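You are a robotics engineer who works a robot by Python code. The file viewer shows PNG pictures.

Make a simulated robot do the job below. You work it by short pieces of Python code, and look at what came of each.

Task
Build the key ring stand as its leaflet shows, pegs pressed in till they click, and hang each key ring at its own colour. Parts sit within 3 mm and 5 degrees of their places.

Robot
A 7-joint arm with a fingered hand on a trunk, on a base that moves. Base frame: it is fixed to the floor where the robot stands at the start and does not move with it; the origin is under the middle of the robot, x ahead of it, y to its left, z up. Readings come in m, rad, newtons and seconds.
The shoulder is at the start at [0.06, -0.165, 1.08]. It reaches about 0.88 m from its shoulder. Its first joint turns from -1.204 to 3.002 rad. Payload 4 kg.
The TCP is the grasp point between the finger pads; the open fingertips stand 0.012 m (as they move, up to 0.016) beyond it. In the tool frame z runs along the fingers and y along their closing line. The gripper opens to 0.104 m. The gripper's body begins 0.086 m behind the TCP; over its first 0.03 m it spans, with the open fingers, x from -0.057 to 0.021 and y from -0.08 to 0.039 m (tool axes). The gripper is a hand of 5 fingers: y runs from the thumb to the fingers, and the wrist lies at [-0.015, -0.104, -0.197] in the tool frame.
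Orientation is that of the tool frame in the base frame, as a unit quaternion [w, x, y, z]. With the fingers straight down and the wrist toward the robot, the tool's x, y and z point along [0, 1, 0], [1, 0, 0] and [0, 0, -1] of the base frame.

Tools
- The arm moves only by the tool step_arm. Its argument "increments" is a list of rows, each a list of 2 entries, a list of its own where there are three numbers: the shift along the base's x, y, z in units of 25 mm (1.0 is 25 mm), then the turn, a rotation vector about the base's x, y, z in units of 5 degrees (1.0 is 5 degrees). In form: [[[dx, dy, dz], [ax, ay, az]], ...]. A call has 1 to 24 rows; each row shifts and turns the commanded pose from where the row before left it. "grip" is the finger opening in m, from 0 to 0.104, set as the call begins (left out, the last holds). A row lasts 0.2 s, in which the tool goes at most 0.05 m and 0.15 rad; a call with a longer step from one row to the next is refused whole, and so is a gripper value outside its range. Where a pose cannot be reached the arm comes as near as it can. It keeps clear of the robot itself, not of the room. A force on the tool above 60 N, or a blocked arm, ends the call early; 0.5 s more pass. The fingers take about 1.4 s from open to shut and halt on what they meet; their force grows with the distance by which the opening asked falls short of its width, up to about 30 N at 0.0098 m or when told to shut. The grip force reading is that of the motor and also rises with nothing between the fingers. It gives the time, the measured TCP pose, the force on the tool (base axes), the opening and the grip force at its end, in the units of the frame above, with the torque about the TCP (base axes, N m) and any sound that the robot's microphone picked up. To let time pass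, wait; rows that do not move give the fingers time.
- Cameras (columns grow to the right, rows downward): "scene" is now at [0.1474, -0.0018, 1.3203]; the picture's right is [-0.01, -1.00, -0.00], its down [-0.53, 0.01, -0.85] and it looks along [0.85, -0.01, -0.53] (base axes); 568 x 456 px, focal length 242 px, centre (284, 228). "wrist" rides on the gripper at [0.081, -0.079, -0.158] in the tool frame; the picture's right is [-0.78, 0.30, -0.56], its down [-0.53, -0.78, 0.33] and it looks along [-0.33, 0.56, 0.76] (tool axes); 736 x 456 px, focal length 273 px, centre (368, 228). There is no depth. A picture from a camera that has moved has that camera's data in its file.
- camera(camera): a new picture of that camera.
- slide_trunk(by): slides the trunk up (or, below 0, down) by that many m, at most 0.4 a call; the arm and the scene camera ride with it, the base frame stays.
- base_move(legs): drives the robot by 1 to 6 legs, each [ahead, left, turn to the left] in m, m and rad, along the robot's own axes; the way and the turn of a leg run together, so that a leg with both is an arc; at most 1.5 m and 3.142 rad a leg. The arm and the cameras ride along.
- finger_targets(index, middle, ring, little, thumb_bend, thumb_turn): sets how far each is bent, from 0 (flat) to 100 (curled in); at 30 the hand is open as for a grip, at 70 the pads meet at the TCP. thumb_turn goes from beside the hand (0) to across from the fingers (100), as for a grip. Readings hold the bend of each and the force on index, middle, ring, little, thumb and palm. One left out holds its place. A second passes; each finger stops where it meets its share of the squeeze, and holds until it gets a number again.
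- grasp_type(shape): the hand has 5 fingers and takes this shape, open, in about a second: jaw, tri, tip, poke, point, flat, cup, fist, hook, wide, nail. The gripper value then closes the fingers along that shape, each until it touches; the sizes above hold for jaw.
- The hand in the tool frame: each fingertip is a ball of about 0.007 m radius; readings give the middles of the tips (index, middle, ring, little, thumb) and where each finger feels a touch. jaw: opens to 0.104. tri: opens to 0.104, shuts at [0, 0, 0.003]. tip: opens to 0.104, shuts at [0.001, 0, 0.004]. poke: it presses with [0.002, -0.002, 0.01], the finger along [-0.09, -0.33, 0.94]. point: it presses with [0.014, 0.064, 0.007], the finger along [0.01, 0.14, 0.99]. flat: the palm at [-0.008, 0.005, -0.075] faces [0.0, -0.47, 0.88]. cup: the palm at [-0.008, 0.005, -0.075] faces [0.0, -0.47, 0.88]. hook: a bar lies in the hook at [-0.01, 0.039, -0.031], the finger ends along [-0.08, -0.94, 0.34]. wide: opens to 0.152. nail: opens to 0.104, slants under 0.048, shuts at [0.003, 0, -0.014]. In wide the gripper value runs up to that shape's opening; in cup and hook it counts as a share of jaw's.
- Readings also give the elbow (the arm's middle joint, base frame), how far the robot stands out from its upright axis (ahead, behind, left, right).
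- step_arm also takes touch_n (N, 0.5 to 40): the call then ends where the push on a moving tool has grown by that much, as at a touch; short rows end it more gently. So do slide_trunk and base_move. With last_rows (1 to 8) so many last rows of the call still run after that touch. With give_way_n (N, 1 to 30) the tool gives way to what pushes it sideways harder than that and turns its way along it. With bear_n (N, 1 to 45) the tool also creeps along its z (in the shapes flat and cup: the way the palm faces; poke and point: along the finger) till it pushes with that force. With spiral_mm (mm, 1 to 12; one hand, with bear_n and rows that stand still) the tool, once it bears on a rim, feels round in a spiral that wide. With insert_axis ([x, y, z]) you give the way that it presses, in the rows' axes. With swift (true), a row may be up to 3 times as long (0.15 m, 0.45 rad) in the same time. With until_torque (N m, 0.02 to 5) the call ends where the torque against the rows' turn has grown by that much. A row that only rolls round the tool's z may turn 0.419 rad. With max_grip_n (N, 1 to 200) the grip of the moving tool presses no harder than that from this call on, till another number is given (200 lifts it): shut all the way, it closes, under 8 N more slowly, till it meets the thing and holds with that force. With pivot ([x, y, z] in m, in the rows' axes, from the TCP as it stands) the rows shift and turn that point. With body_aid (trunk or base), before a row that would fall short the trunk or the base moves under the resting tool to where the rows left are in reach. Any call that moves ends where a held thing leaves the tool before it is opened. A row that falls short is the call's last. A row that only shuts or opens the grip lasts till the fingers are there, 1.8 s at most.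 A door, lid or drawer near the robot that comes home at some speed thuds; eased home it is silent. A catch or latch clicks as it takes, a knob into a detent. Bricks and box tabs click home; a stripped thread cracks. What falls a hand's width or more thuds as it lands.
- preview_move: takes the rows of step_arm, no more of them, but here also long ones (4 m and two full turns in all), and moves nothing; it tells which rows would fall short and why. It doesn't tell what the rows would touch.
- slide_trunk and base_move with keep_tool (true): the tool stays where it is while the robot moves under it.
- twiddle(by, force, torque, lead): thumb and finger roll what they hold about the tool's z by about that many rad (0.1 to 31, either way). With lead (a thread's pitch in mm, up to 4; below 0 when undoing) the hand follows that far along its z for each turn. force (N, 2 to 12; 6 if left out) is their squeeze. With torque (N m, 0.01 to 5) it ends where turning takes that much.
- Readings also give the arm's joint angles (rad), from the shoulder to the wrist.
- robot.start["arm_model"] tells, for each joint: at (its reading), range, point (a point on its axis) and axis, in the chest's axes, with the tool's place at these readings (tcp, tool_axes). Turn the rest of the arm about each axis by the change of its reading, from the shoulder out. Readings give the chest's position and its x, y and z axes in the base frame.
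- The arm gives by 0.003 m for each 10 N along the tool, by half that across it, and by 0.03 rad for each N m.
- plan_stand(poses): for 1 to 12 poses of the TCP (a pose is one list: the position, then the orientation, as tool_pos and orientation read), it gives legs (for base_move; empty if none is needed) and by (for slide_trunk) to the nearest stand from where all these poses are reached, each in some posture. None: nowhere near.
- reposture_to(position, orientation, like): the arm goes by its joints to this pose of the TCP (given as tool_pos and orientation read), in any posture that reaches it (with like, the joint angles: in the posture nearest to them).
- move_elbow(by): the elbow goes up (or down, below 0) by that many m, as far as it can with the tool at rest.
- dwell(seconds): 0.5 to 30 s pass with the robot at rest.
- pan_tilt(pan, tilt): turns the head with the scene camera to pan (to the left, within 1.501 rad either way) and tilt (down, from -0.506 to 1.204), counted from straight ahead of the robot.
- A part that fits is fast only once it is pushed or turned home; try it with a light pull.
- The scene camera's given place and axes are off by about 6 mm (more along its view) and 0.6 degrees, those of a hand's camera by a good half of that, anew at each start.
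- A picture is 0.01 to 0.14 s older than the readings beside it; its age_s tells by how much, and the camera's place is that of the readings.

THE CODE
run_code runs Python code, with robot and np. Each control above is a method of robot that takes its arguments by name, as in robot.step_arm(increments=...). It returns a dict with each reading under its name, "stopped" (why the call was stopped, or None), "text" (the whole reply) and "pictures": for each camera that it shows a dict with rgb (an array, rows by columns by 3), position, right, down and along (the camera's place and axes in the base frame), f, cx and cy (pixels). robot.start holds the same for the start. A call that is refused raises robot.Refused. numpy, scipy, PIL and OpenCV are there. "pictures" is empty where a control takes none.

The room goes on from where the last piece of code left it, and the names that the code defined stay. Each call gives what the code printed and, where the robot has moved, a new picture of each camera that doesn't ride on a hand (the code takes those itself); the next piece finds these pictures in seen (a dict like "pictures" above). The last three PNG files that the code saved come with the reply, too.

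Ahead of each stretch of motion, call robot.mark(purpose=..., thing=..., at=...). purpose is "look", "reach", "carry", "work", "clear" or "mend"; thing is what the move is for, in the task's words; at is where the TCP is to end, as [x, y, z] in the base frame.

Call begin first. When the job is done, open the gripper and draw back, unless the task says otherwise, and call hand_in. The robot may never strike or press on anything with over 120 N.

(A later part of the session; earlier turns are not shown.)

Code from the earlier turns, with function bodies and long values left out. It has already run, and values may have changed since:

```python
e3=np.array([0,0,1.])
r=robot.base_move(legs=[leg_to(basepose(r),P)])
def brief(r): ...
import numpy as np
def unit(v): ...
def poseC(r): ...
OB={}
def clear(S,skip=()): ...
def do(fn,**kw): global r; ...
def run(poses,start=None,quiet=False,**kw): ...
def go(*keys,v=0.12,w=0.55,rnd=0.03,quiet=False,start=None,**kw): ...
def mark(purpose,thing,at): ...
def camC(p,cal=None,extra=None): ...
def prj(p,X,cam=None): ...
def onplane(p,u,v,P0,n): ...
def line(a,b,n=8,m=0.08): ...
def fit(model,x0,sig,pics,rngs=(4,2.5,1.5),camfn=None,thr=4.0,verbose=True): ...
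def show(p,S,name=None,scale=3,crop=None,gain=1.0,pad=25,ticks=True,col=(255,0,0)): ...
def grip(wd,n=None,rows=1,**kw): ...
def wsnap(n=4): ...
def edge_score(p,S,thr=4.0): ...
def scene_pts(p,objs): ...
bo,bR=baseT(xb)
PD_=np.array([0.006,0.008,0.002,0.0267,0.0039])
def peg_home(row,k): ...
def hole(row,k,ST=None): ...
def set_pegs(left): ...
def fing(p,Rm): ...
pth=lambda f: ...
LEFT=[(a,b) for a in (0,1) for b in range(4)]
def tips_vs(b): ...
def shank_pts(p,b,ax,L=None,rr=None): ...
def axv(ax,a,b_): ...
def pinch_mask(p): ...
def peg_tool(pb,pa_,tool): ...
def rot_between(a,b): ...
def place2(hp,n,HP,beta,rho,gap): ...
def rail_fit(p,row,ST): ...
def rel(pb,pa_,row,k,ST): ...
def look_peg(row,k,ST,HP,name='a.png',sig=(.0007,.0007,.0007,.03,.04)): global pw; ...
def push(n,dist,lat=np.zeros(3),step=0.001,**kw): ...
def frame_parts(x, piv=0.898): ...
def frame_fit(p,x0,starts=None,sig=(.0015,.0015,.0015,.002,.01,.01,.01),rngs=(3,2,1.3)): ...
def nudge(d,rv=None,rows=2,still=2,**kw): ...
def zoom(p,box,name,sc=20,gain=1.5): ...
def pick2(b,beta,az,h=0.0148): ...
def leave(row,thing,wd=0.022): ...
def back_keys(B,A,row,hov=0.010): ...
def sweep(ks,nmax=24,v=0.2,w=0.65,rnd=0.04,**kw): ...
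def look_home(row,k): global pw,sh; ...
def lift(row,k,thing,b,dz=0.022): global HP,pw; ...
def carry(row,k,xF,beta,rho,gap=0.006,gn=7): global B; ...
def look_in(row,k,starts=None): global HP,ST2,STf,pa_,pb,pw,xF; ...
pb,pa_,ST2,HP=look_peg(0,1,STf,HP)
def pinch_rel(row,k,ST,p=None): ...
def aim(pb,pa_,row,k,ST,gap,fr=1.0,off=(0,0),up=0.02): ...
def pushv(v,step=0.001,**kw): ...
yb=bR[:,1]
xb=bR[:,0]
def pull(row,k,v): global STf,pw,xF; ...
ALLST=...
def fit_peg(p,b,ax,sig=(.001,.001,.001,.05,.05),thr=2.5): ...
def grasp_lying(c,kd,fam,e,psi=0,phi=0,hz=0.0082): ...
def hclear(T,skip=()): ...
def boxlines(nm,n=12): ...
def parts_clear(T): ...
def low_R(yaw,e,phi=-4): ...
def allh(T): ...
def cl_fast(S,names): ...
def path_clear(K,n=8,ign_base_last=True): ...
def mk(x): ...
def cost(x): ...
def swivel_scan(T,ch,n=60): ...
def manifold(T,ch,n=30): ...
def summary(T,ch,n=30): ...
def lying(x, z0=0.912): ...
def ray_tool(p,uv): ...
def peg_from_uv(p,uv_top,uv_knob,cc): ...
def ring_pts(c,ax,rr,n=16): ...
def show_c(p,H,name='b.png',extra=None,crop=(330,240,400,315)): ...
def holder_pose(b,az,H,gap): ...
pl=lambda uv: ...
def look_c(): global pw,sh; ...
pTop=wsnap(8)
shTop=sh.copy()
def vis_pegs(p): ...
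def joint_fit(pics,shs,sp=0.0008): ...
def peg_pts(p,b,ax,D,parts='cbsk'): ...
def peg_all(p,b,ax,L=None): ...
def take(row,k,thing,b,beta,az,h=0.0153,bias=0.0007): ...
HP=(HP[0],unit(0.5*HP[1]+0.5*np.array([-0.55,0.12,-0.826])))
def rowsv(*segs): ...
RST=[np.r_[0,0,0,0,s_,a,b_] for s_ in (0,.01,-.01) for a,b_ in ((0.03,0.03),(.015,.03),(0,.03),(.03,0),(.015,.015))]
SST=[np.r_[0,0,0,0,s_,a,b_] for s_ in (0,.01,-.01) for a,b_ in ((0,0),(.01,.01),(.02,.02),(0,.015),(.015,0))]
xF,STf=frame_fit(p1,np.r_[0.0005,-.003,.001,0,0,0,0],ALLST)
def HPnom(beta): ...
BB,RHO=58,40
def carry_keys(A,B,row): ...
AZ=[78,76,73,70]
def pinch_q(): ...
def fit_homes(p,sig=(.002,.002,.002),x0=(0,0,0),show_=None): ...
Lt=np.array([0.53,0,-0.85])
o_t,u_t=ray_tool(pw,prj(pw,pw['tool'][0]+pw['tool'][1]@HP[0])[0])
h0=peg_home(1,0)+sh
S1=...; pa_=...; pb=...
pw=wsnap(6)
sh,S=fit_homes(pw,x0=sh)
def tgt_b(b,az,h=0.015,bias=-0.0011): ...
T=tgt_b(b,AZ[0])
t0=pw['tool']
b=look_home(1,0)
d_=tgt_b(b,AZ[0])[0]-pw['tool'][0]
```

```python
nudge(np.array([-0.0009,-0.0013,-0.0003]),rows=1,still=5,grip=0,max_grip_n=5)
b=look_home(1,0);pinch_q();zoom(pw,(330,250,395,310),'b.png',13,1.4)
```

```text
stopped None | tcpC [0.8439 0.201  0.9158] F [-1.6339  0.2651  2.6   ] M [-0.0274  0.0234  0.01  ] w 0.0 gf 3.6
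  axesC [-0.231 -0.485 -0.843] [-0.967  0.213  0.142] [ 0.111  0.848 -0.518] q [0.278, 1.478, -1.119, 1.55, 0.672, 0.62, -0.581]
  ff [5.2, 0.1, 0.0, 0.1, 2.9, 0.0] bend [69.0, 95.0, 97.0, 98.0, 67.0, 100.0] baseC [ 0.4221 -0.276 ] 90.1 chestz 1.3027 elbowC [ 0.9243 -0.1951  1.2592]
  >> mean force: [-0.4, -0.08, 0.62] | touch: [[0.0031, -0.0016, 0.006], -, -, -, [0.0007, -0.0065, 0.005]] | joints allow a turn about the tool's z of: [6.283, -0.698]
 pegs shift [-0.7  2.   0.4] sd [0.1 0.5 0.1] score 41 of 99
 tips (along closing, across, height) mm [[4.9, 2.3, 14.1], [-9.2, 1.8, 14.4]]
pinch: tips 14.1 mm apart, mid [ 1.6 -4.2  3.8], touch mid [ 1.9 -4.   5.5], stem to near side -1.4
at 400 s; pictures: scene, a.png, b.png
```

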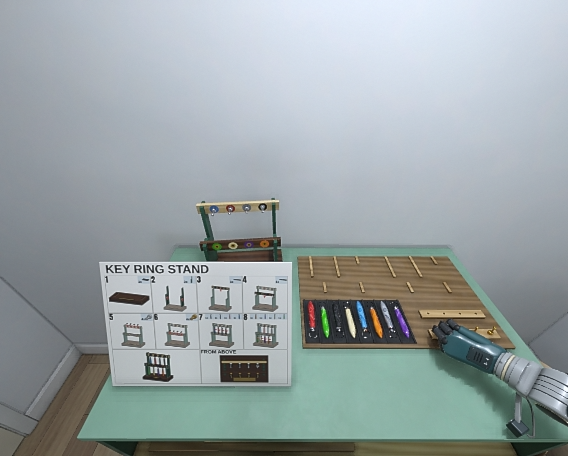

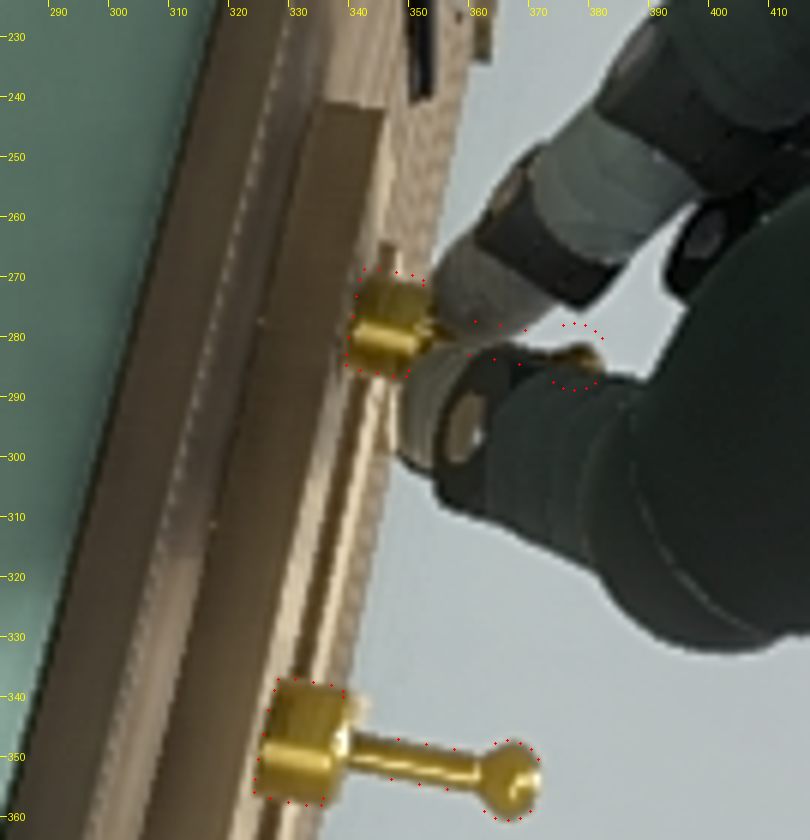

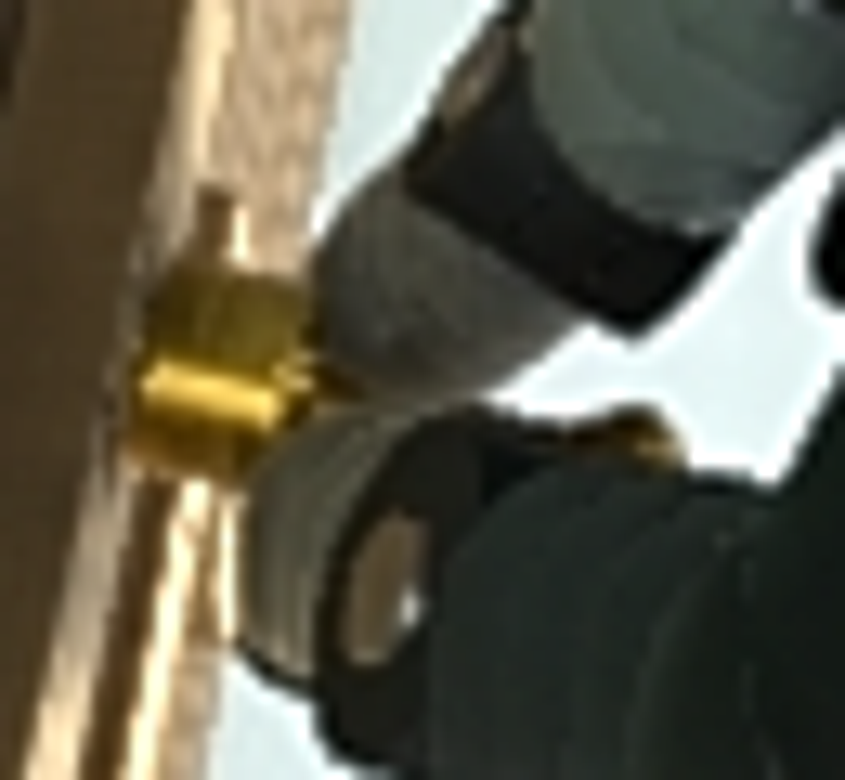

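```python
d_=np.array([0.0005-0.0003,0.00137,0.0004])
do('step_arm',increments=rowsv((np.zeros(3),1),(d_,1)),grip=0.018);
grip(0,5,rows=5)
b=look_home(1,0);pinch_q();zoom(pw,(330,250,395,310),'b.png',13,1.4)
```

```text
stopped None | tcpC [0.8473 0.2018 0.9156] F [-0.207  -0.3703  0.4   ] M [ 0.0015  0.0316 -0.02  ] w 0.0001 gf 2.8
  axesC [-0.23  -0.486 -0.843] [-0.967  0.214  0.14 ] [ 0.113  0.847 -0.519] q [0.281, 1.478, -1.119, 1.548, 0.668, 0.618, -0.576]
  ff [4.2, 0.1, 0.0, 0.1, 3.8, 0.0] bend [66.0, 97.0, 98.0, 99.0, 70.0, 100.0] baseC [ 0.4221 -0.276 ] 90.1 chestz 1.303 elbowC [ 0.9243 -0.1951  1.2592]
  >> mean force: [0.0, -0.22, 0.17] | touch: [[0.0014, 0.0011, 0.0048], -, -, -, [0.0012, -0.0034, 0.004]] | joints allow a turn about the tool's z of: [6.283, -2.618]
 pegs shift [-0.2  1.8  2. ] sd [0.1 0.4 0.1] score 46 of 99
 tips (along closing, across, height) mm [[7.4, 0.1, 14.8], [-8.9, 0.5, 15.7]]
pinch: tips 16.3 mm apart, mid [ 1.  -2.1  3.6], touch mid [ 1.3 -1.2  4.4], stem to near side -0.5
at 404 s; pictures: scene, a.png, b.png
```

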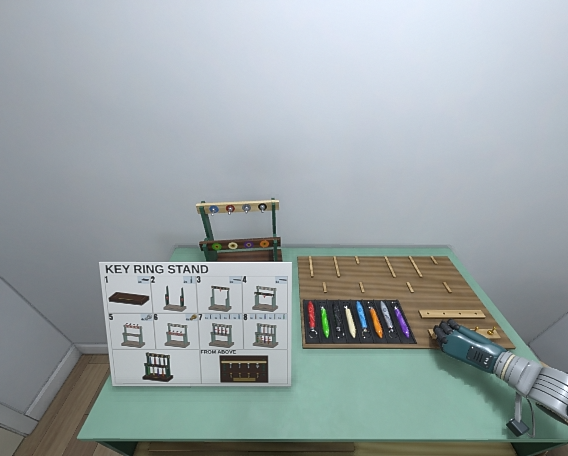

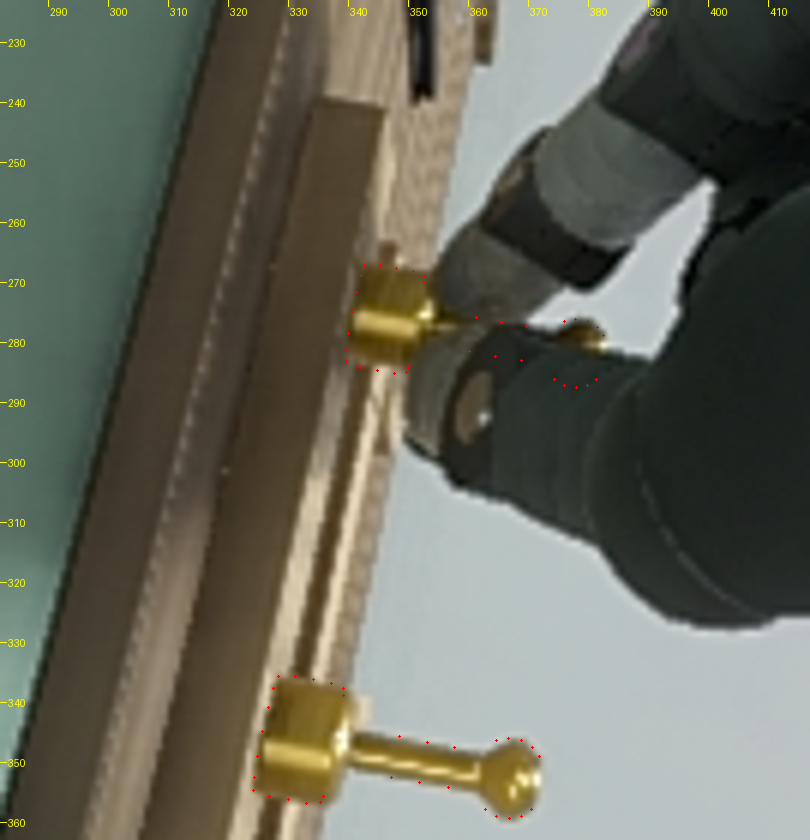

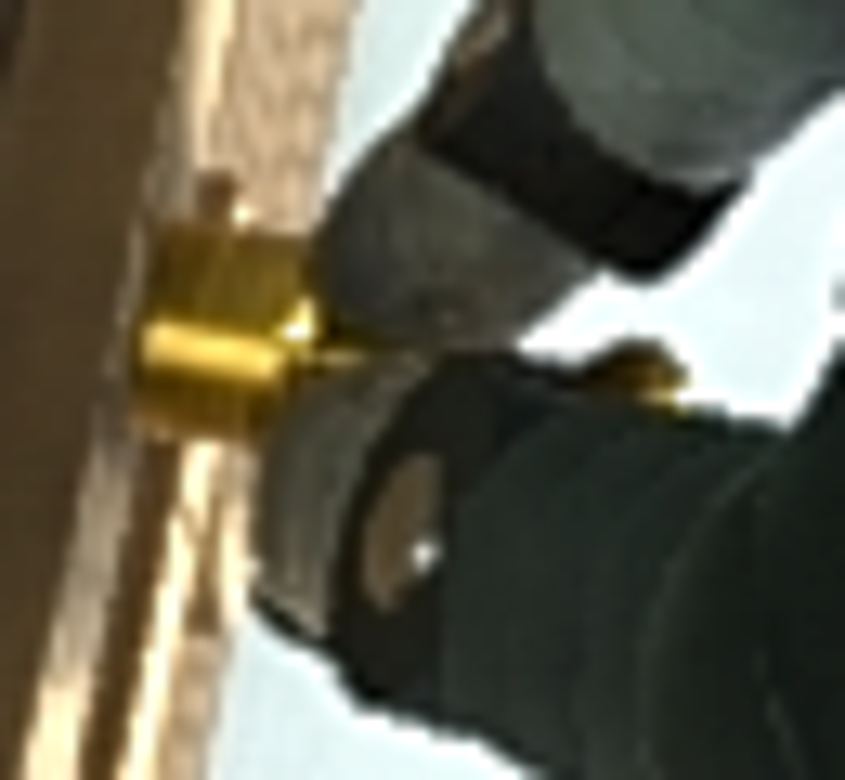

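```python
def lift(row,k,thing,b,dz=0.014,gn=2.5,kk=None):
    global pw,HP
    mark('carry',thing,hole(row,k if kk is None else kk)[0]-bR[:,1]*0.02)
    P0,R0=poseC(r);t0=pw['tool']
    run([(P0+[0,0,dz*t],R0) for t in (0.03,0.2,0.5,0.85,1)],start=(P0,R0),max_grip_n=gn)
    if (row,k) in LEFT: LEFT.remove((row,k))
    h=peg_tool(b,e3,t0);pw=wsnap(4)
    (pb,pa_),S=fit_peg(pw,pw['tool'][0]+pw['tool'][1]@h[0],pw['tool'][1]@h[1],sig=(.0006,.0006,.0006,.03,.05))
    HP=peg_tool(pb,pa_,pw['tool']);print(' in hand',HP,'tips',pw['tips'][[0,4]].tolist());c=prj(pw,pb)[0]
    show(pw,S,'a.png',scale=10,crop=(320,250,395,300),gain=1.4);pinch_q()
SHL=0.0067
lift(1,0,'brass peg',b)
```

```text
stopped None | tcpC [0.846  0.2015 0.9299] F [0.1798 0.4666 0.4   ] M [-0.0165 -0.0151  0.01  ] w 0.0001 gf 1.9
  axesC [-0.23  -0.486 -0.843] [-0.967  0.214  0.14 ] [ 0.113  0.847 -0.519] q [0.283, 1.513, -1.112, 1.587, 0.679, 0.607, -0.571]
  ff [3.5, 0.0, 0.0, 0.0, 3.8, 0.0] bend [68.0, 97.0, 98.0, 99.0, 69.0, 100.0] baseC [ 0.4221 -0.276 ] 90.1 chestz 1.303 elbowC [ 0.9249 -0.1951  1.269 ]
  >> touch: [[0.0022, 0.0004, 0.0037], -, -, -, [0.0019, -0.002, 0.0027]] | joints allow a turn about the tool's z of: [2.967, -2.618]
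 peg change [-0.9 -0.2  0. ] [-0.2  2.3] score 15.6
 in hand (array([ 0.0141, -0.0026,  0.0115]), array([-0.8484,  0.0974, -0.5203])) tips [[0.0011, 0.0062, 0.0035], [-0.0002, -0.0101, 0.0026]]
pinch: tips 16.4 mm apart, mid [ 0.5 -2.   3. ], touch mid [ 2.1 -0.8  3.2], stem to near side 0.7
at 405 s; pictures: scene, a.png
```

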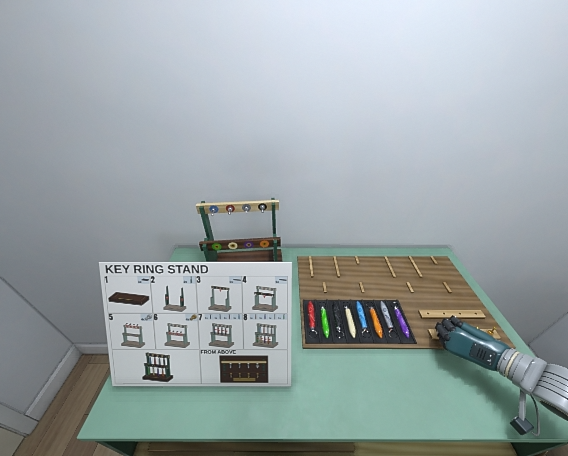

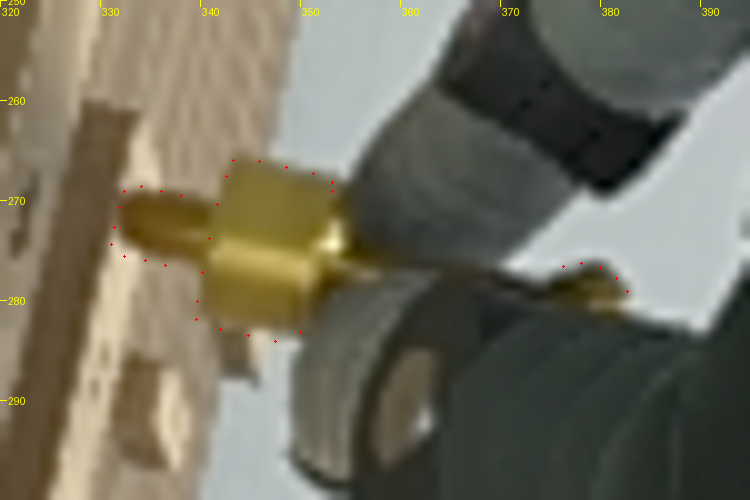

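```python
SHL=0.0064
xF=np.r_[0.0,-0.002,0.0005,0,0,0.002,0.002]
ps=carry(1,0,xF,BB,RHO,gap=0.006);print(min(clear(fing(*T)) for T in ps[2:]))
run(ps);pinch_q()
look_in(1,0);pinch_rel(1,0,ST2)
show(pw,scene_pts(pw,ST2),'b.png',scale=2.2,crop=(150,0,560,400),gain=1.3)
```

```text
check: n 28 arm (0.032, 'leaflet', 27) hand (0.018, 'leaflet', 27) ikerr 0.0 jmargin 0.37 q end [ 1.35 -0.03 -1.46  1.08 -2.1   1.33 -0.07] elbow [0.559 0.113 1.232]
(0.015, 'PL0')
stopped None | tcpC [0.2311 0.3768 1.0337] F [ 0.5229  0.3558 -0.1   ] M [-0.0082  0.0289  0.02  ] w 0.0001 gf 2.0
  axesC [0.381 0.88  0.284] [ 0.667 -0.049 -0.743] [-0.64   0.472 -0.606] q [1.349, -0.017, -1.45, 1.115, -2.103, 1.328, -0.047]
  ff [3.4, 0.0, 0.0, 0.0, 3.3, 0.0] bend [68.0, 96.0, 98.0, 99.0, 70.0, 100.0] baseC [ 0.4221 -0.276 ] 90.0 chestz 1.3017 elbowC [0.5637 0.1116 1.229 ]
  >> touch: [[0.0025, 0.0011, 0.0042], -, -, -, [0.001, -0.0028, 0.0035]] | joints allow a turn about the tool's z of: [3.491, -1.396]
pinch: tips 16.4 mm apart, mid [ 0.5 -2.   3. ], touch mid [ 1.8 -0.8  3.8], stem to near side 0.0
 base shift [ 0.2 -2.3 -0.6] yaw 0.12 sway 0.07 rock L,R [0.29 0.08] score 166
 peg change [ 0.4  0.2 -0.1] [0.7 2.5] score 23.1
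fit med|res| px [(0.16, 72)]
 change [-0.3 -0.1 -0.4] mm [0.14 0.04 0.13] deg  sd [0.2 0.1 0.4] [0.26 0.23 0.07]
 tip vs hole (right, up, gap) mm [-1.15 -0.19  6.66]  axis tilt (right,up) deg [-1.5  2.4]
 in hand (array([ 0.0143, -0.0023,  0.0114]), array([-0.8446,  0.0548, -0.5326])) tips [[0.0011, 0.0062, 0.0035], [-0.0002, -0.0101, 0.0026]]
  PC vs hole (right,up,out) mm [-1.9 -0.8 28.8]
  tips vs hole (right,up,out) mm [-2.3  1.  29.2]
  touch vs hole (right,up,out) mm [-1.5  0.  27.8]
at 412 s; pictures: scene, a.png, b.png
```

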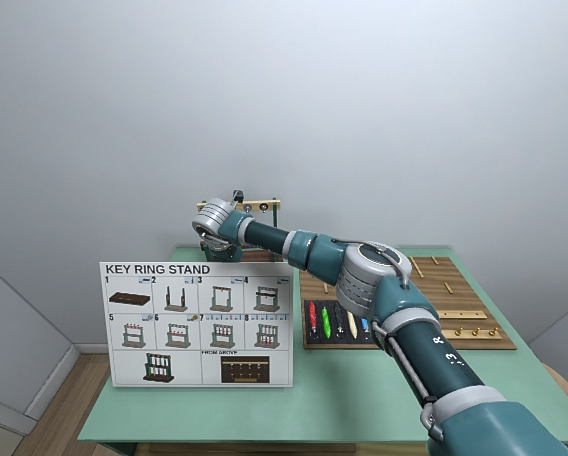

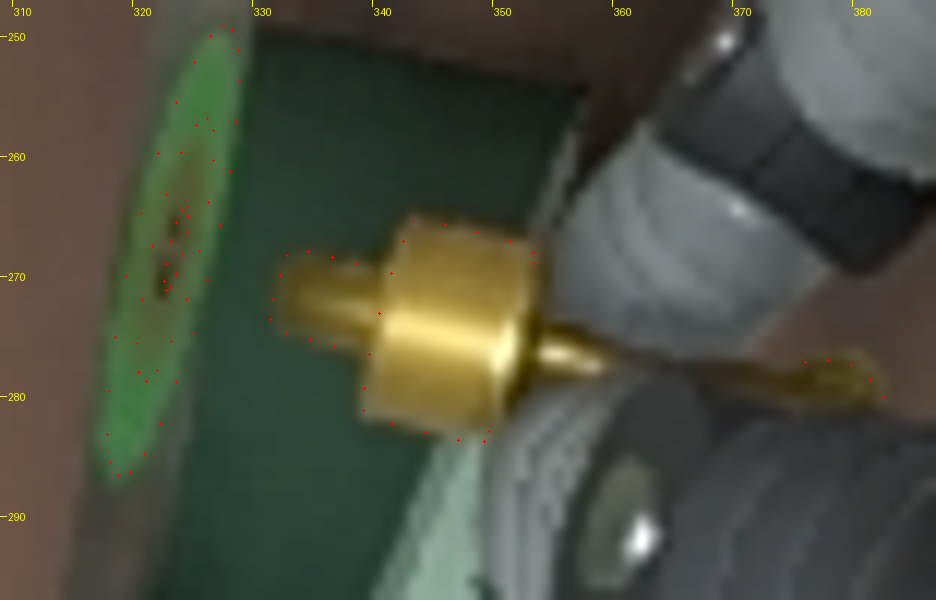

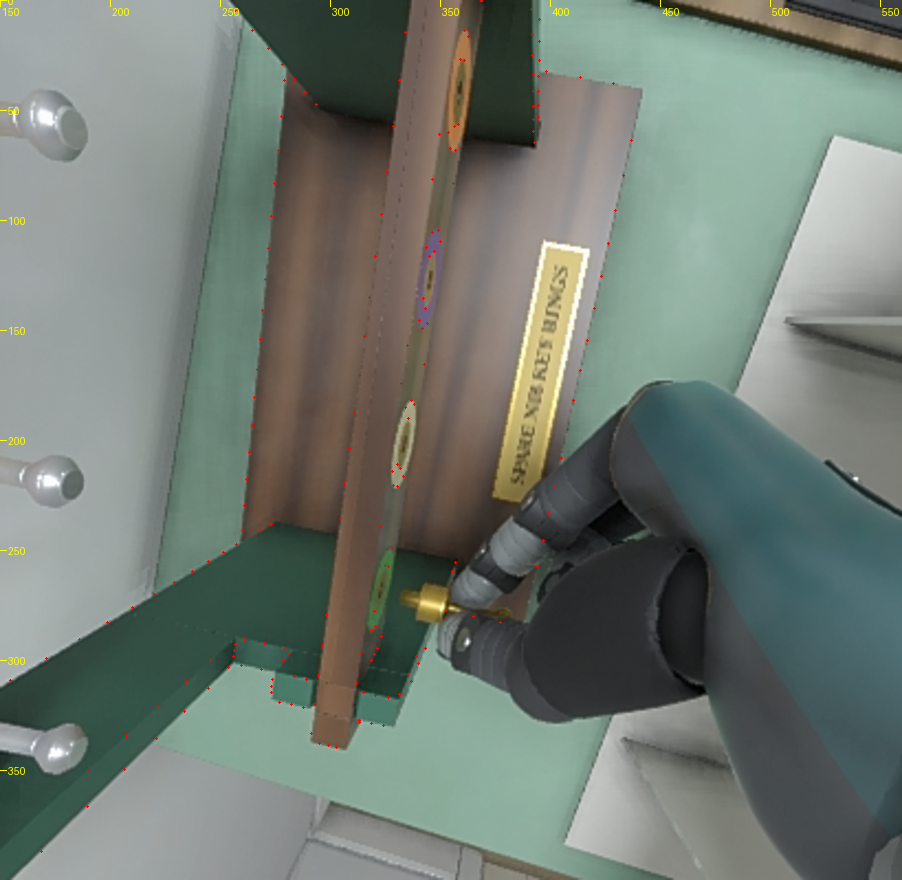

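```python
mark('work','brass peg',hole(1,0)[0]-bR[:,1]*0.008)
go(aim(pb,pa_,1,0,ST2,0.0003,fr=0.7,off=(0.0002,0.0002),up=0.02),start=pw['tool'],v=0.02,w=0.2,rnd=0.002)
look_in(1,0);pinch_rel(1,0,ST2);pinch_q()
```

```text
stopped None | tcpC [0.2325 0.3825 1.035 ] F [ 0.3976 -0.3032 -0.5   ] M [ 0.0025 -0.0824 -0.03  ] w 0.0001 gf 2.6
  axesC [0.366 0.882 0.297] [ 0.668 -0.026 -0.744] [-0.648  0.47  -0.599] q [1.349, -0.01, -1.454, 1.108, -2.108, 1.307, -0.072]
  ff [3.4, 0.0, 0.0, 0.0, 3.3, 0.0] bend [68.0, 96.0, 98.0, 99.0, 70.0, 100.0] baseC [ 0.4221 -0.276 ] 90.1 chestz 1.3017 elbowC [0.5655 0.1136 1.2271]
  >> touch: [[0.0013, 0.001, 0.0041], -, -, -, [0.0015, -0.0027, 0.0037]] | joints allow a turn about the tool's z of: [3.491, -1.222]
 base shift [ 0.9 -2.5  1.1] yaw 0.07 sway -0.19 rock L,R [0.34 0.24] score 172
 peg change [-0.2  0.2 -0.4] [ 0.2 -0.4] score 20.2
fit med|res| px [(0.24, 71)]
 change [-0.1  0.  -0.2] mm [ 0.17  0.03 -0.04] deg  sd [0.2 0.1 0.4] [0.26 0.24 0.07]
 tip vs hole (right, up, gap) mm [-0.14 -0.49  1.31]  axis tilt (right,up) deg [-0.   1.3]
 in hand (array([ 0.0143, -0.0021,  0.0119]), array([-0.8427,  0.061 , -0.5349])) tips [[0.0011, 0.0062, 0.0035], [-0.0002, -0.0101, 0.0026]]
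  PC vs hole (right,up,out) mm [-0.2 -1.1 23.7]
  tips vs hole (right,up,out) mm [-0.6  0.7 24.1]
  touch vs hole (right,up,out) mm [-0.  -0.4 22.9]
pinch: tips 16.4 mm apart, mid [ 0.5 -2.   3. ], touch mid [ 1.4 -0.8  3.9], stem to near side -0.2
at 413 s; pictures: scene, a.png
```

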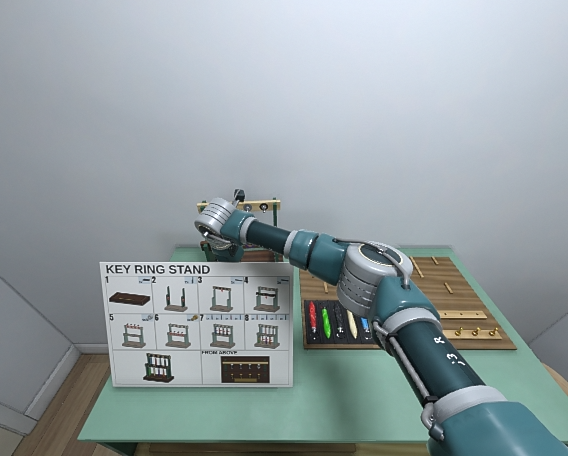

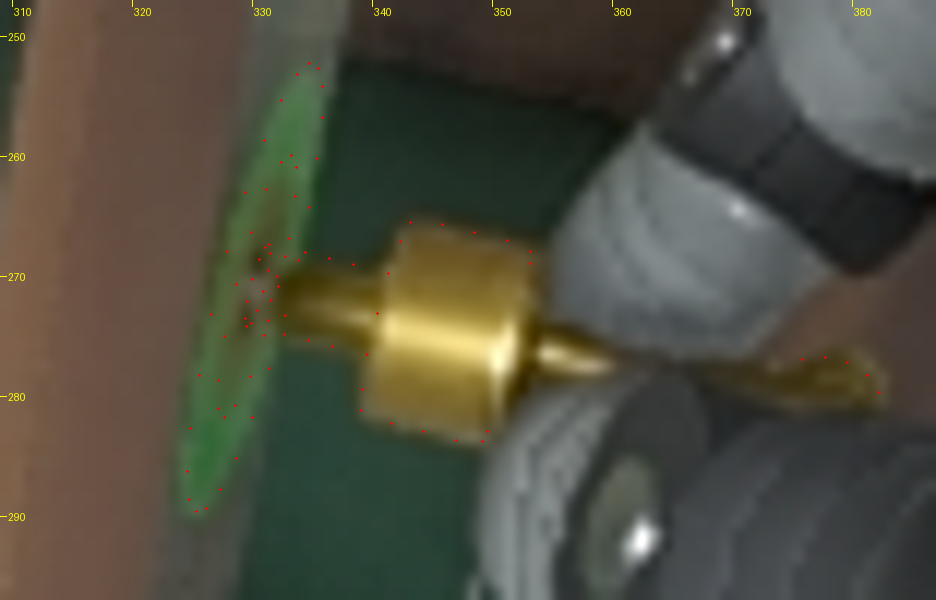

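```python
do('step_arm',increments=rowsv((yb*0.0033+e3*0.0005,3),(yb*0.005+e3*0.0030,4)),touch_n=3.5,max_grip_n=6);brief(r)
look_in(1,0,RST+[np.zeros(7)]);pinch_rel(1,0,ST2);pinch_q()
```

```text
stopped None | tcpC [0.231  0.3905 1.0355] F [ 0.599  -2.1169 -0.9   ] M [ 0.0054 -0.0192 -0.01  ] w 0.0001 gf 4.1
  axesC [0.366 0.882 0.297] [ 0.668 -0.026 -0.744] [-0.648  0.47  -0.599] q [1.372, -0.026, -1.475, 1.063, -2.073, 1.285, -0.093]
  ff [4.9, 0.1, 0.0, 0.1, 3.8, 0.0] bend [68.0, 97.0, 98.0, 99.0, 70.0, 100.0] baseC [ 0.4221 -0.276 ] 90.1 chestz 1.3017 elbowC [0.5583 0.1117 1.2355]
  >> touch: [[0.0019, 0.0021, 0.0047], -, -, -, [-0.0003, -0.0025, 0.0028]] | joints allow a turn about the tool's z of: [3.491, -1.396]
 base shift [ 1.3 -1.5  1.5] yaw -0.04 sway -0.36 rock L,R [1.94 0.19] score 178
 peg change [-0.2 -0.8  0.1] [-0.  -3.1] score 16.3
fit med|res| px [(0.2, 66)]
 change [-0.3 -0.  -0.1] mm [ 0.13  0.21 -0.09] deg  sd [0.2 0.1 0.4] [0.27 0.24 0.06]
 tip vs hole (right, up, gap) mm [-0.    0.3  -1.32]  axis tilt (right,up) deg [ 3.3 -1.9]
 in hand (array([ 0.0136, -0.0023,  0.0116]), array([-0.8389,  0.1149, -0.5321])) tips [[0.0016, 0.0061, 0.0051], [-0.0014, -0.0083, 0.0024]]
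  PC vs hole (right,up,out) mm [ 0.9 -0.9 20.2]
  tips vs hole (right,up,out) mm [ 0.4 -0.4 20.7]
  touch vs hole (right,up,out) mm [ 1.3 -0.8 20.1]
pinch: tips 15.0 mm apart, mid [ 0.1 -1.1  3.8], touch mid [ 0.8 -0.2  3.8], stem to near side 0.4
at 415 s; pictures: scene, a.png
```

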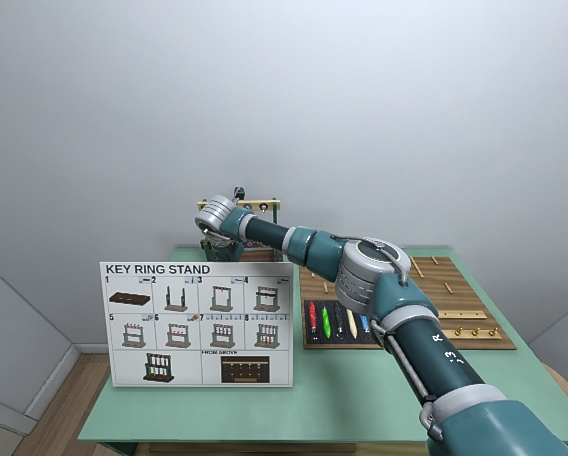

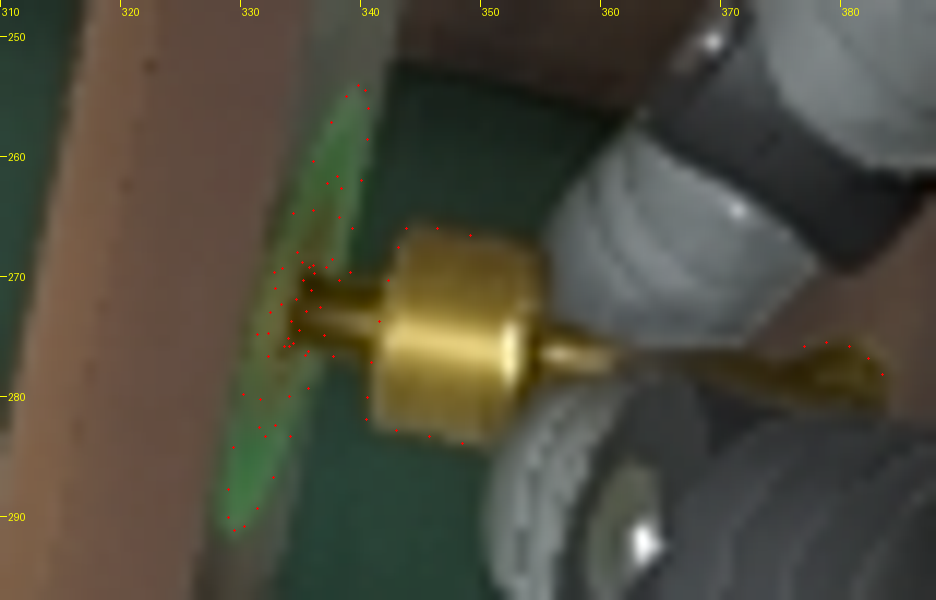

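```python
do('step_arm',increments=rowsv((yb*0.003+e3*0.0016-xb*0.0010,3),(yb*0.008+e3*0.0008,8)),touch_n=9,max_grip_n=7);brief(r)
look_in(1,0,SST+[np.r_[0,0,0,0,0,.01,.035],np.r_[0,0,0,0,0,0,.035]]);pinch_rel(1,0,ST2);pinch_q()
```

```text
stopped None | tcpC [0.2316 0.3975 1.0388] F [ 1.4883 -8.9322 -1.7   ] M [-0.0743 -0.0314 -0.01  ] w 0.0001 gf 7.2
  axesC [0.364 0.885 0.291] [ 0.667 -0.029 -0.745] [-0.65   0.466 -0.6  ] q [1.379, -0.051, -1.468, 1.0, -2.056, 1.278, -0.134]
  ff [10.7, 0.0, 0.0, 0.1, 7.2, 0.0] bend [66.0, 100.0, 100.0, 100.0, 70.0, 100.0] baseC [ 0.4221 -0.2761] 90.1 chestz 1.3017 elbowC [0.5494 0.116  1.2388]
  >> touch: [[0.0015, 0.0032, 0.0064], -, -, -, [0.0002, -0.0017, 0.0037]] | joints allow a turn about the tool's z of: [3.491, -1.396] | heard: snap
 base shift [ 0.8 -2.   1.9] yaw 0.04 sway -1.07 rock L,R [2.5  2.31] score 145
 peg change [ 0.1 -0.9  0.3] [-0.2 -1.2] score 12.8
fit med|res| px [(0.25, 66)]
 change [-0.3  0.1 -0.2] mm [ 0.11  0.17 -0.05] deg  sd [0.2 0.1 0.4] [0.28 0.25 0.06]
 tip vs hole (right, up, gap) mm [ 0.29  2.24 -6.56]  axis tilt (right,up) deg [ 3.1 -4. ]
 in hand (array([ 0.0129, -0.0024,  0.011 ]), array([-0.8386,  0.1349, -0.5277])) tips [[0.0012, 0.0068, 0.0051], [-0.0005, -0.0074, 0.0031]]
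  PC vs hole (right,up,out) mm [ 0.9  0.3 14.1]
  tips vs hole (right,up,out) mm [ 0.8  0.1 14.2]
  touch vs hole (right,up,out) mm [ 1.2 -1.1 13.3]
pinch: tips 14.4 mm apart, mid [ 0.3 -0.3  4.1], touch mid [0.8 0.8 5.1], stem to near side -0.5
at 418 s; pictures: scene, a.png
```

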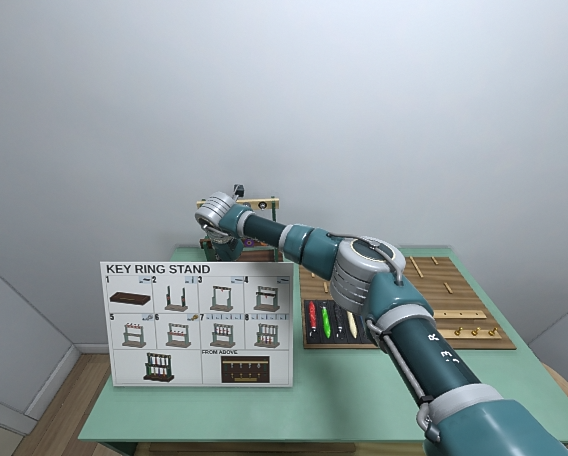

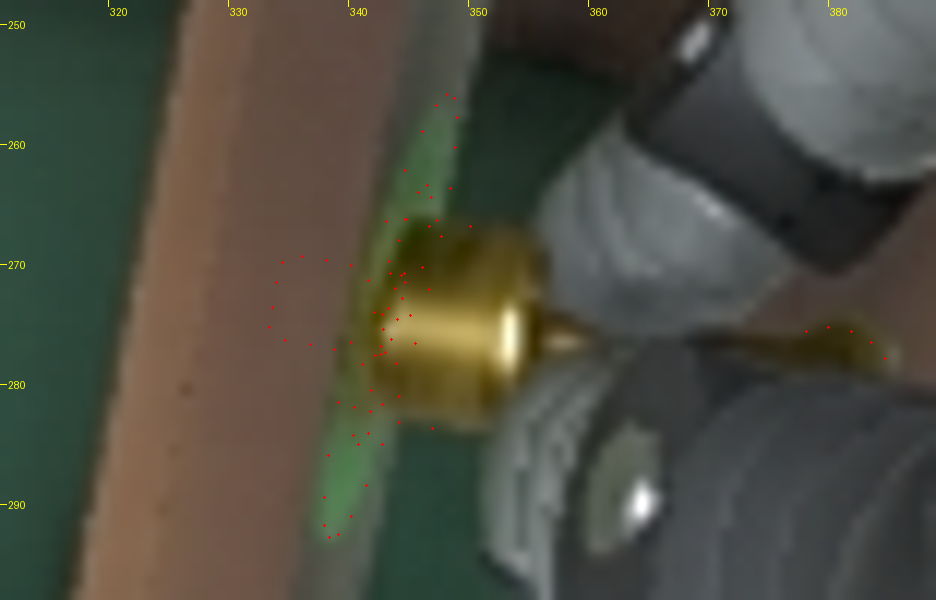

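```python
def pull_low(k,dx=0.0,back=0.011,down=0.0043):
    global pw,xF,STf
    do('step_arm',increments=rowsv((-yb*0.004-e3*0.0005,2),(-yb*(back-0.004)-e3*(down-0.0005)+xb*dx,3),(np.zeros(3),1)),max_grip_n=4);brief(r)
    pw=wsnap(4);zoom(pw,(322,250,392,300),'b.png',12)
    xF,STf=frame_fit(pw,np.r_[xF[:4],0,0,0],[np.r_[0,0,0,0,s_,a,b_] for s_ in (0,.012,-.012) for a,b_ in ((0,0),(.015,.015),(0,0.035),(0.035,0),(.035,.035))]);pinch_rel(1,k,STf)
def leave(row,thing,wd=0.022):
    B=poseC(r);n=hole(row,0)[1];side=unit(np.cross(B[1][:,1],n));side*=np.sign(side[2])
    tgt=B[0]+(n*0.022+side*0.022 if row==0 else n*0.008+side*0.032);mark('clear',thing,tgt)
    run([(B[0]+(tgt-B[0])*t,B[1]) for t in (0,0.04,0.25,0.65,1)],start=B,grip=wd)
pull_low(0,dx=0.0015)
leave(1,'brass peg')
p1=wsnap(4)
xF,STf=frame_fit(p1,np.r_[0.0005,-.002,.001,0,0,0,0],ALLST)
show(p1,scene_pts(p1,STf),'a.png',scale=2.2,crop=(150,0,560,400),gain=1.3)
hp,n=hole(1,0);OB['bp0']=(hp+n*0.0155,bR.copy(),np.array([0.005,0.0155,0.005]))
def reach_brass(k):
    A=tgt_b(peg_home(1,k)+[-0.001,0.0015,0.0012],AZ[k],0.015,-0.0003);B=poseC(r);ks=carry_keys(A,B,1)
    set_pegs([a for a in LEFT if a!=(1,k)]);mark('reach','brass peg',A[0])
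    K=([ks[3]] if B[0][0]<0.36 else [(B[0]+[0.05,0.003,0.03],B[1])])+[ks[2],ks[1],(A[0]+[0,0,0.045],A[1]),(A[0]+[0,0,0.010],A[1])]
    ps=sweep(K);print(' fingers',min(clear(fing(*T)) for T in ps[1:-2]));return ps
ps=reach_brass(1)
```

```text
stopped None | tcpC [0.2332 0.3904 1.0368] F [ 0.314  -0.7425  0.5   ] M [-0.0123  0.0069  0.02  ] w 0.0001 gf 2.3
  axesC [0.366 0.882 0.298] [ 0.667 -0.026 -0.744] [-0.649  0.471 -0.598] q [1.372, -0.024, -1.475, 1.063, -2.073, 1.283, -0.094]
  ff [5.5, 0.0, 0.0, 0.0, 5.3, 0.0] bend [68.0, 97.0, 99.0, 100.0, 70.0, 100.0] baseC [ 0.4221 -0.2759] 90.0 chestz 1.3025 elbowC [0.5583 0.1166 1.2371]
  >> touch: [[0.002, -0.0012, 0.0035], -, -, -, [0.0012, -0.0055, 0.0037]] | joints allow a turn about the tool's z of: [3.491, -1.396]
 base shift [ 0.2 -1.2  0.6] yaw 0.08 sway -0.25 rock L,R [0.79 0.38] score 150
  PC vs hole (right,up,out) mm [ 1.3  0.1 16.2]
  tips vs hole (right,up,out) mm [ 0.2  2.9 15.5]
  touch vs hole (right,up,out) mm [ 0.   2.9 15.3]
stopped None | tcpC [0.2595 0.3834 1.0575] F [-0.1089  0.3849  0.7   ] M [-0.022   0.0042  0.01  ] w 0.0218 gf 0.1
  axesC [0.366 0.882 0.298] [ 0.667 -0.026 -0.744] [-0.649  0.471 -0.598] q [1.398, 0.065, -1.459, 1.189, -2.054, 1.33, -0.072]
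  ff [0.0, 0.0, 0.1, 0.0, 0.0, 0.1] bend [60.0, 93.0, 95.0, 96.0, 62.0, 100.0] baseC [ 0.4221 -0.276 ] 90.1 chestz 1.3024 elbowC [0.5905 0.1199 1.2474]
  >> joints allow a turn about the tool's z of: [3.491, -1.222]
 base shift [0.2 0.6 1.6] yaw -0.02 sway -0.12 rock L,R [0.2 0.1] score 218
check: n 28 arm (0.052, 'leaflet', 0) hand (0.028, 'counter', 27) ikerr 0.0 jmargin 0.51 q end [ 0.41  1.5  -1.25  1.44  0.63  0.71 -0.47] elbow [ 0.926 -0.193  1.267]
 fingers (0.024, 'PR0')
at 422 s; pictures: scene, b.png, a.png
```

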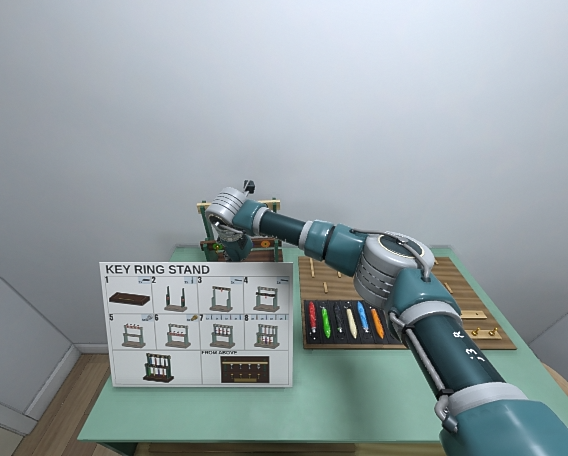

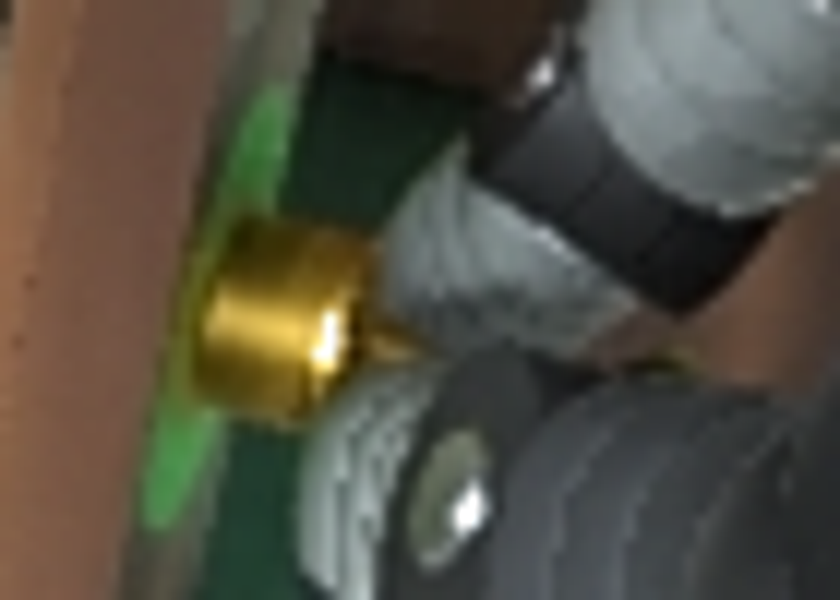

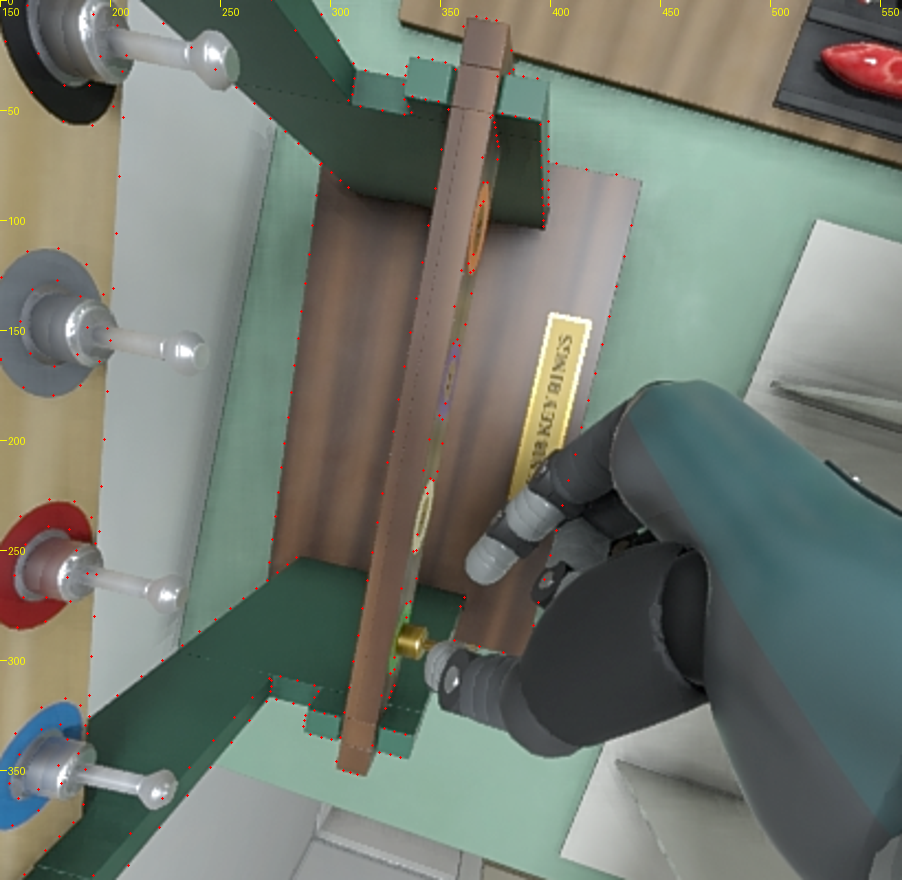

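```python
run(ps)
sh=np.array([-0.001,0.0015,0.0012]);b=look_home(1,1)
print(((tgt_b(b,AZ[1],0.015,0)[0]-pw['tool'][0])*1000).round(1))
hb=peg_home(1,0)
for uv in ((297.7,336.7),(275.5,371.3)): print((onplane(pTop,*uv,hb+shTop,e3)-hb-shTop)*1000)
us=unit(peg_home(1,3)-peg_home(1,0));vs=np.cross(e3,us);HOLD=np.array([-0.022,0.022,-0.012,0.012,0.008])
def holder_pts(x,H=None):
    H=HOLD if H is None else H;a=peg_home(1,0)+x+us*H[0];c=peg_home(1,3)+x+us*H[1]
    return np.concatenate([line(e+vs*H[2]-e3*0.001,e+vs*H[2]-e3*(H[4]-0.001),5,0.05) for e in (a,c)])
S=np.concatenate([holder_pts(sh)]+[peg_pts(pw,peg_home(*a)+sh,e3,PD_) for a in LEFT])
show(pw,S,'b.png',scale=3.2,crop=(250,165,420,456),gain=1.5)
```

```text
stopped None | tcpC [0.892 0.203 0.926] F [ 0.8515 -0.0708 -0.1   ] M [ 0.0289  0.0082 -0.01  ] w 0.0218 gf 0.0
  axesC [-0.245 -0.479 -0.843] [-0.959  0.245  0.14 ] [ 0.139  0.843 -0.519] q [0.358, 1.503, -1.192, 1.45, 0.623, 0.693, -0.473]
  ff [0.0, 0.0, 0.0, 0.1, 0.0, 0.1] bend [60.0, 93.0, 95.0, 96.0, 62.0, 100.0] baseC [ 0.4221 -0.276 ] 90.1 chestz 1.3022 elbowC [ 0.9254 -0.1967  1.2665]
  >> joints allow a turn about the tool's z of: [2.967, -2.618]
 pegs shift [-1.6  2.   1.8] sd [0.1 0.3 0.1] score 58 of 99
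 tips (along closing, across, height) mm [[21.4, -0.7, 28.9], [-17.6, -0.7, 24.1]]
[  0.9  -0.8 -11.3]
[-19.4992   9.3999   0.    ]
[-19.7257 -12.5649   0.    ]
at 428 s; pictures: scene, a.png, b.png
```

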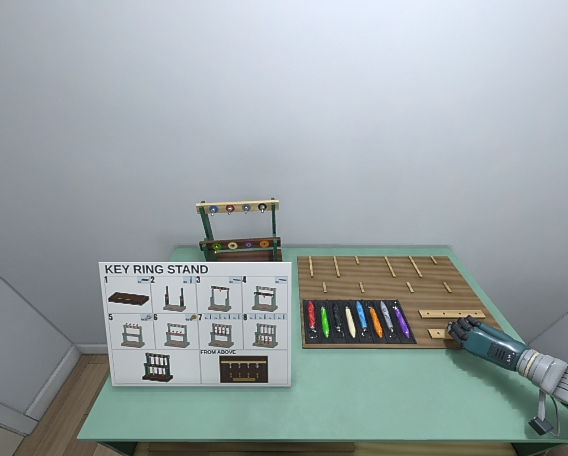

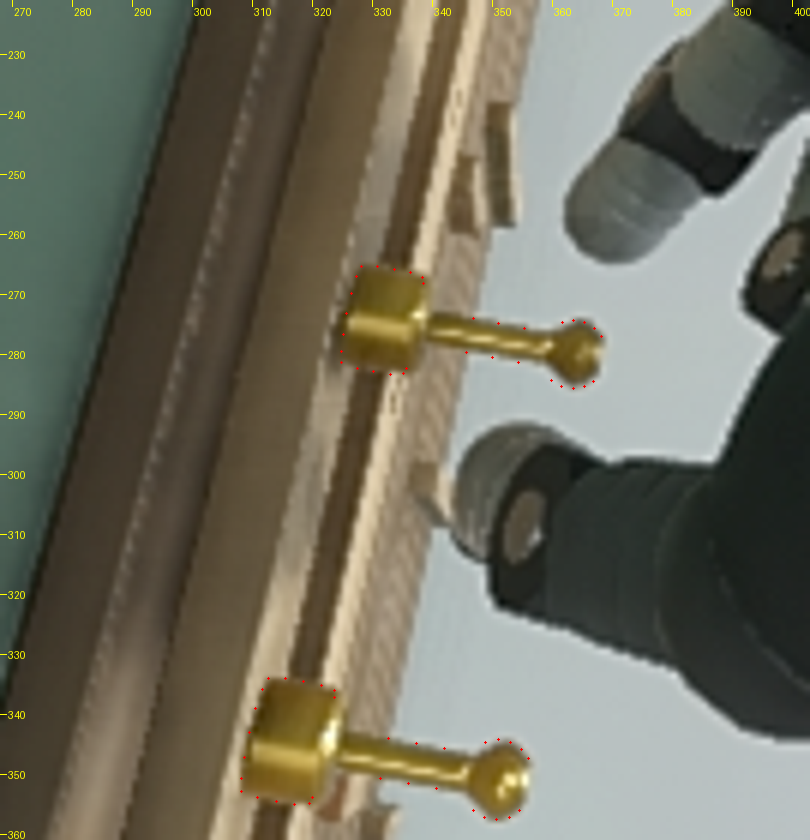

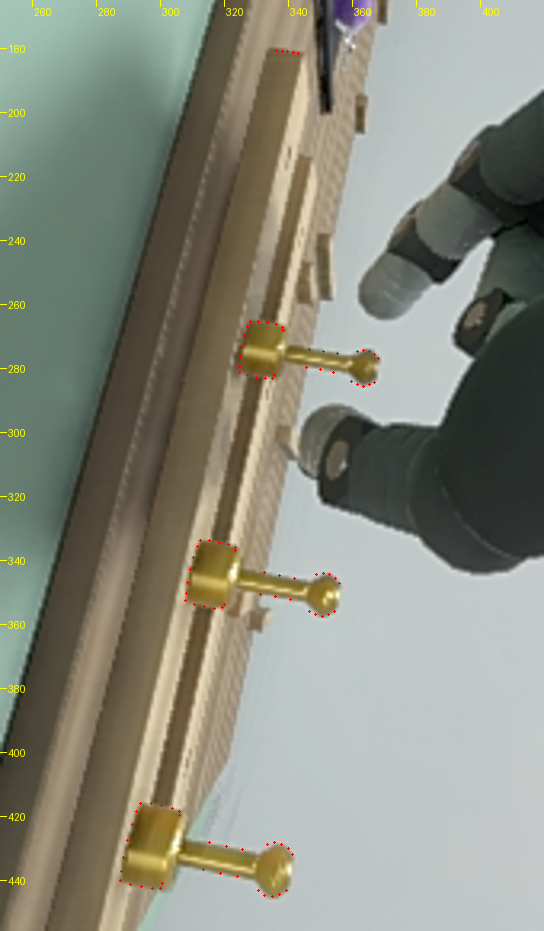

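```python
def fit_homes(p,sig=(.002,.002,.002),x0=(0,0,0),show_=None):
    L=[a for a in LEFT if 5<prj(p,peg_home(*a))[0][1]<445 and 5<prj(p,peg_home(*a))[0][0]<600]
    q=dict(p);q['mask']=pinch_mask(p) if np.linalg.norm(p['tips'][0]-p['tips'][4])<0.02 else p['mask']*0
    hv=prj(p,holder_pts(np.zeros(3))[:,:3])[:,1]<445
    md=lambda x,i:np.concatenate([peg_pts(p,peg_home(*a)+x,e3,PD_) for a in L]+[holder_pts(x)[hv]]*2);o,M=camC(p);c=[]
    x0=np.array(x0)
    for a in np.arange(-3,3.1,0.75):
        for b_ in np.arange(-3,3.1,0.75):
            x=x0+(M[:,0]*a+M[:,1]*b_)*0.001;c.append((edge_score(q,md(x,0),2.5),tuple(x)))
    c.sort(reverse=True);best=None
    for s0,xs in c[:5]:
        x,sd=fit(md,np.array(xs),sig,[q],rngs=(1.8,1.4,1.2),thr=2.5,verbose=False);s_=edge_score(q,md(x,0),2.5)
        if best is None or s_>best[0]: best=(s_,x,sd)
    print(' pegs shift',(best[1]*1000).round(1),'sd',(best[2]*1000).round(1),'score',round(best[0]),'of',len(md(best[1],0)));return best[1],md(best[1],0)
def take_b(k,bias=0.0):
    b=look_home(1,k);T=tgt_b(b,AZ[k],0.015,bias);print(' move',((T[0]-pw['tool'][0])*1000).round(1))
    go(T,start=pw['tool'],v=0.025,w=0.3,rnd=0.003,quiet=True)
    b=look_home(1,k);d_=tgt_b(b,AZ[k],0.015,bias)[0]-pw['tool'][0];print(' residual',(d_*1000).round(1))
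    return b,d_
b,d_=take_b(1)
```

```text
pegs shift [-1.8  1.4  1.8] sd [0.1 0.2 0.1] score 63 of 109
 tips (along closing, across, height) mm [[21.4, -1.3, 28.8], [-17.6, -1.3, 24.0]]
 move [  0.8  -1.4 -11.2]
 pegs shift [-1.4  2.3  2.4] sd [0.1 0.2 0.1] score 59 of 109
 tips (along closing, across, height) mm [[21.2, 0.4, 17.3], [-17.9, 0.4, 12.5]]
 residual [1.  0.2 0.3]
at 430 s; pictures: scene, a.png
```

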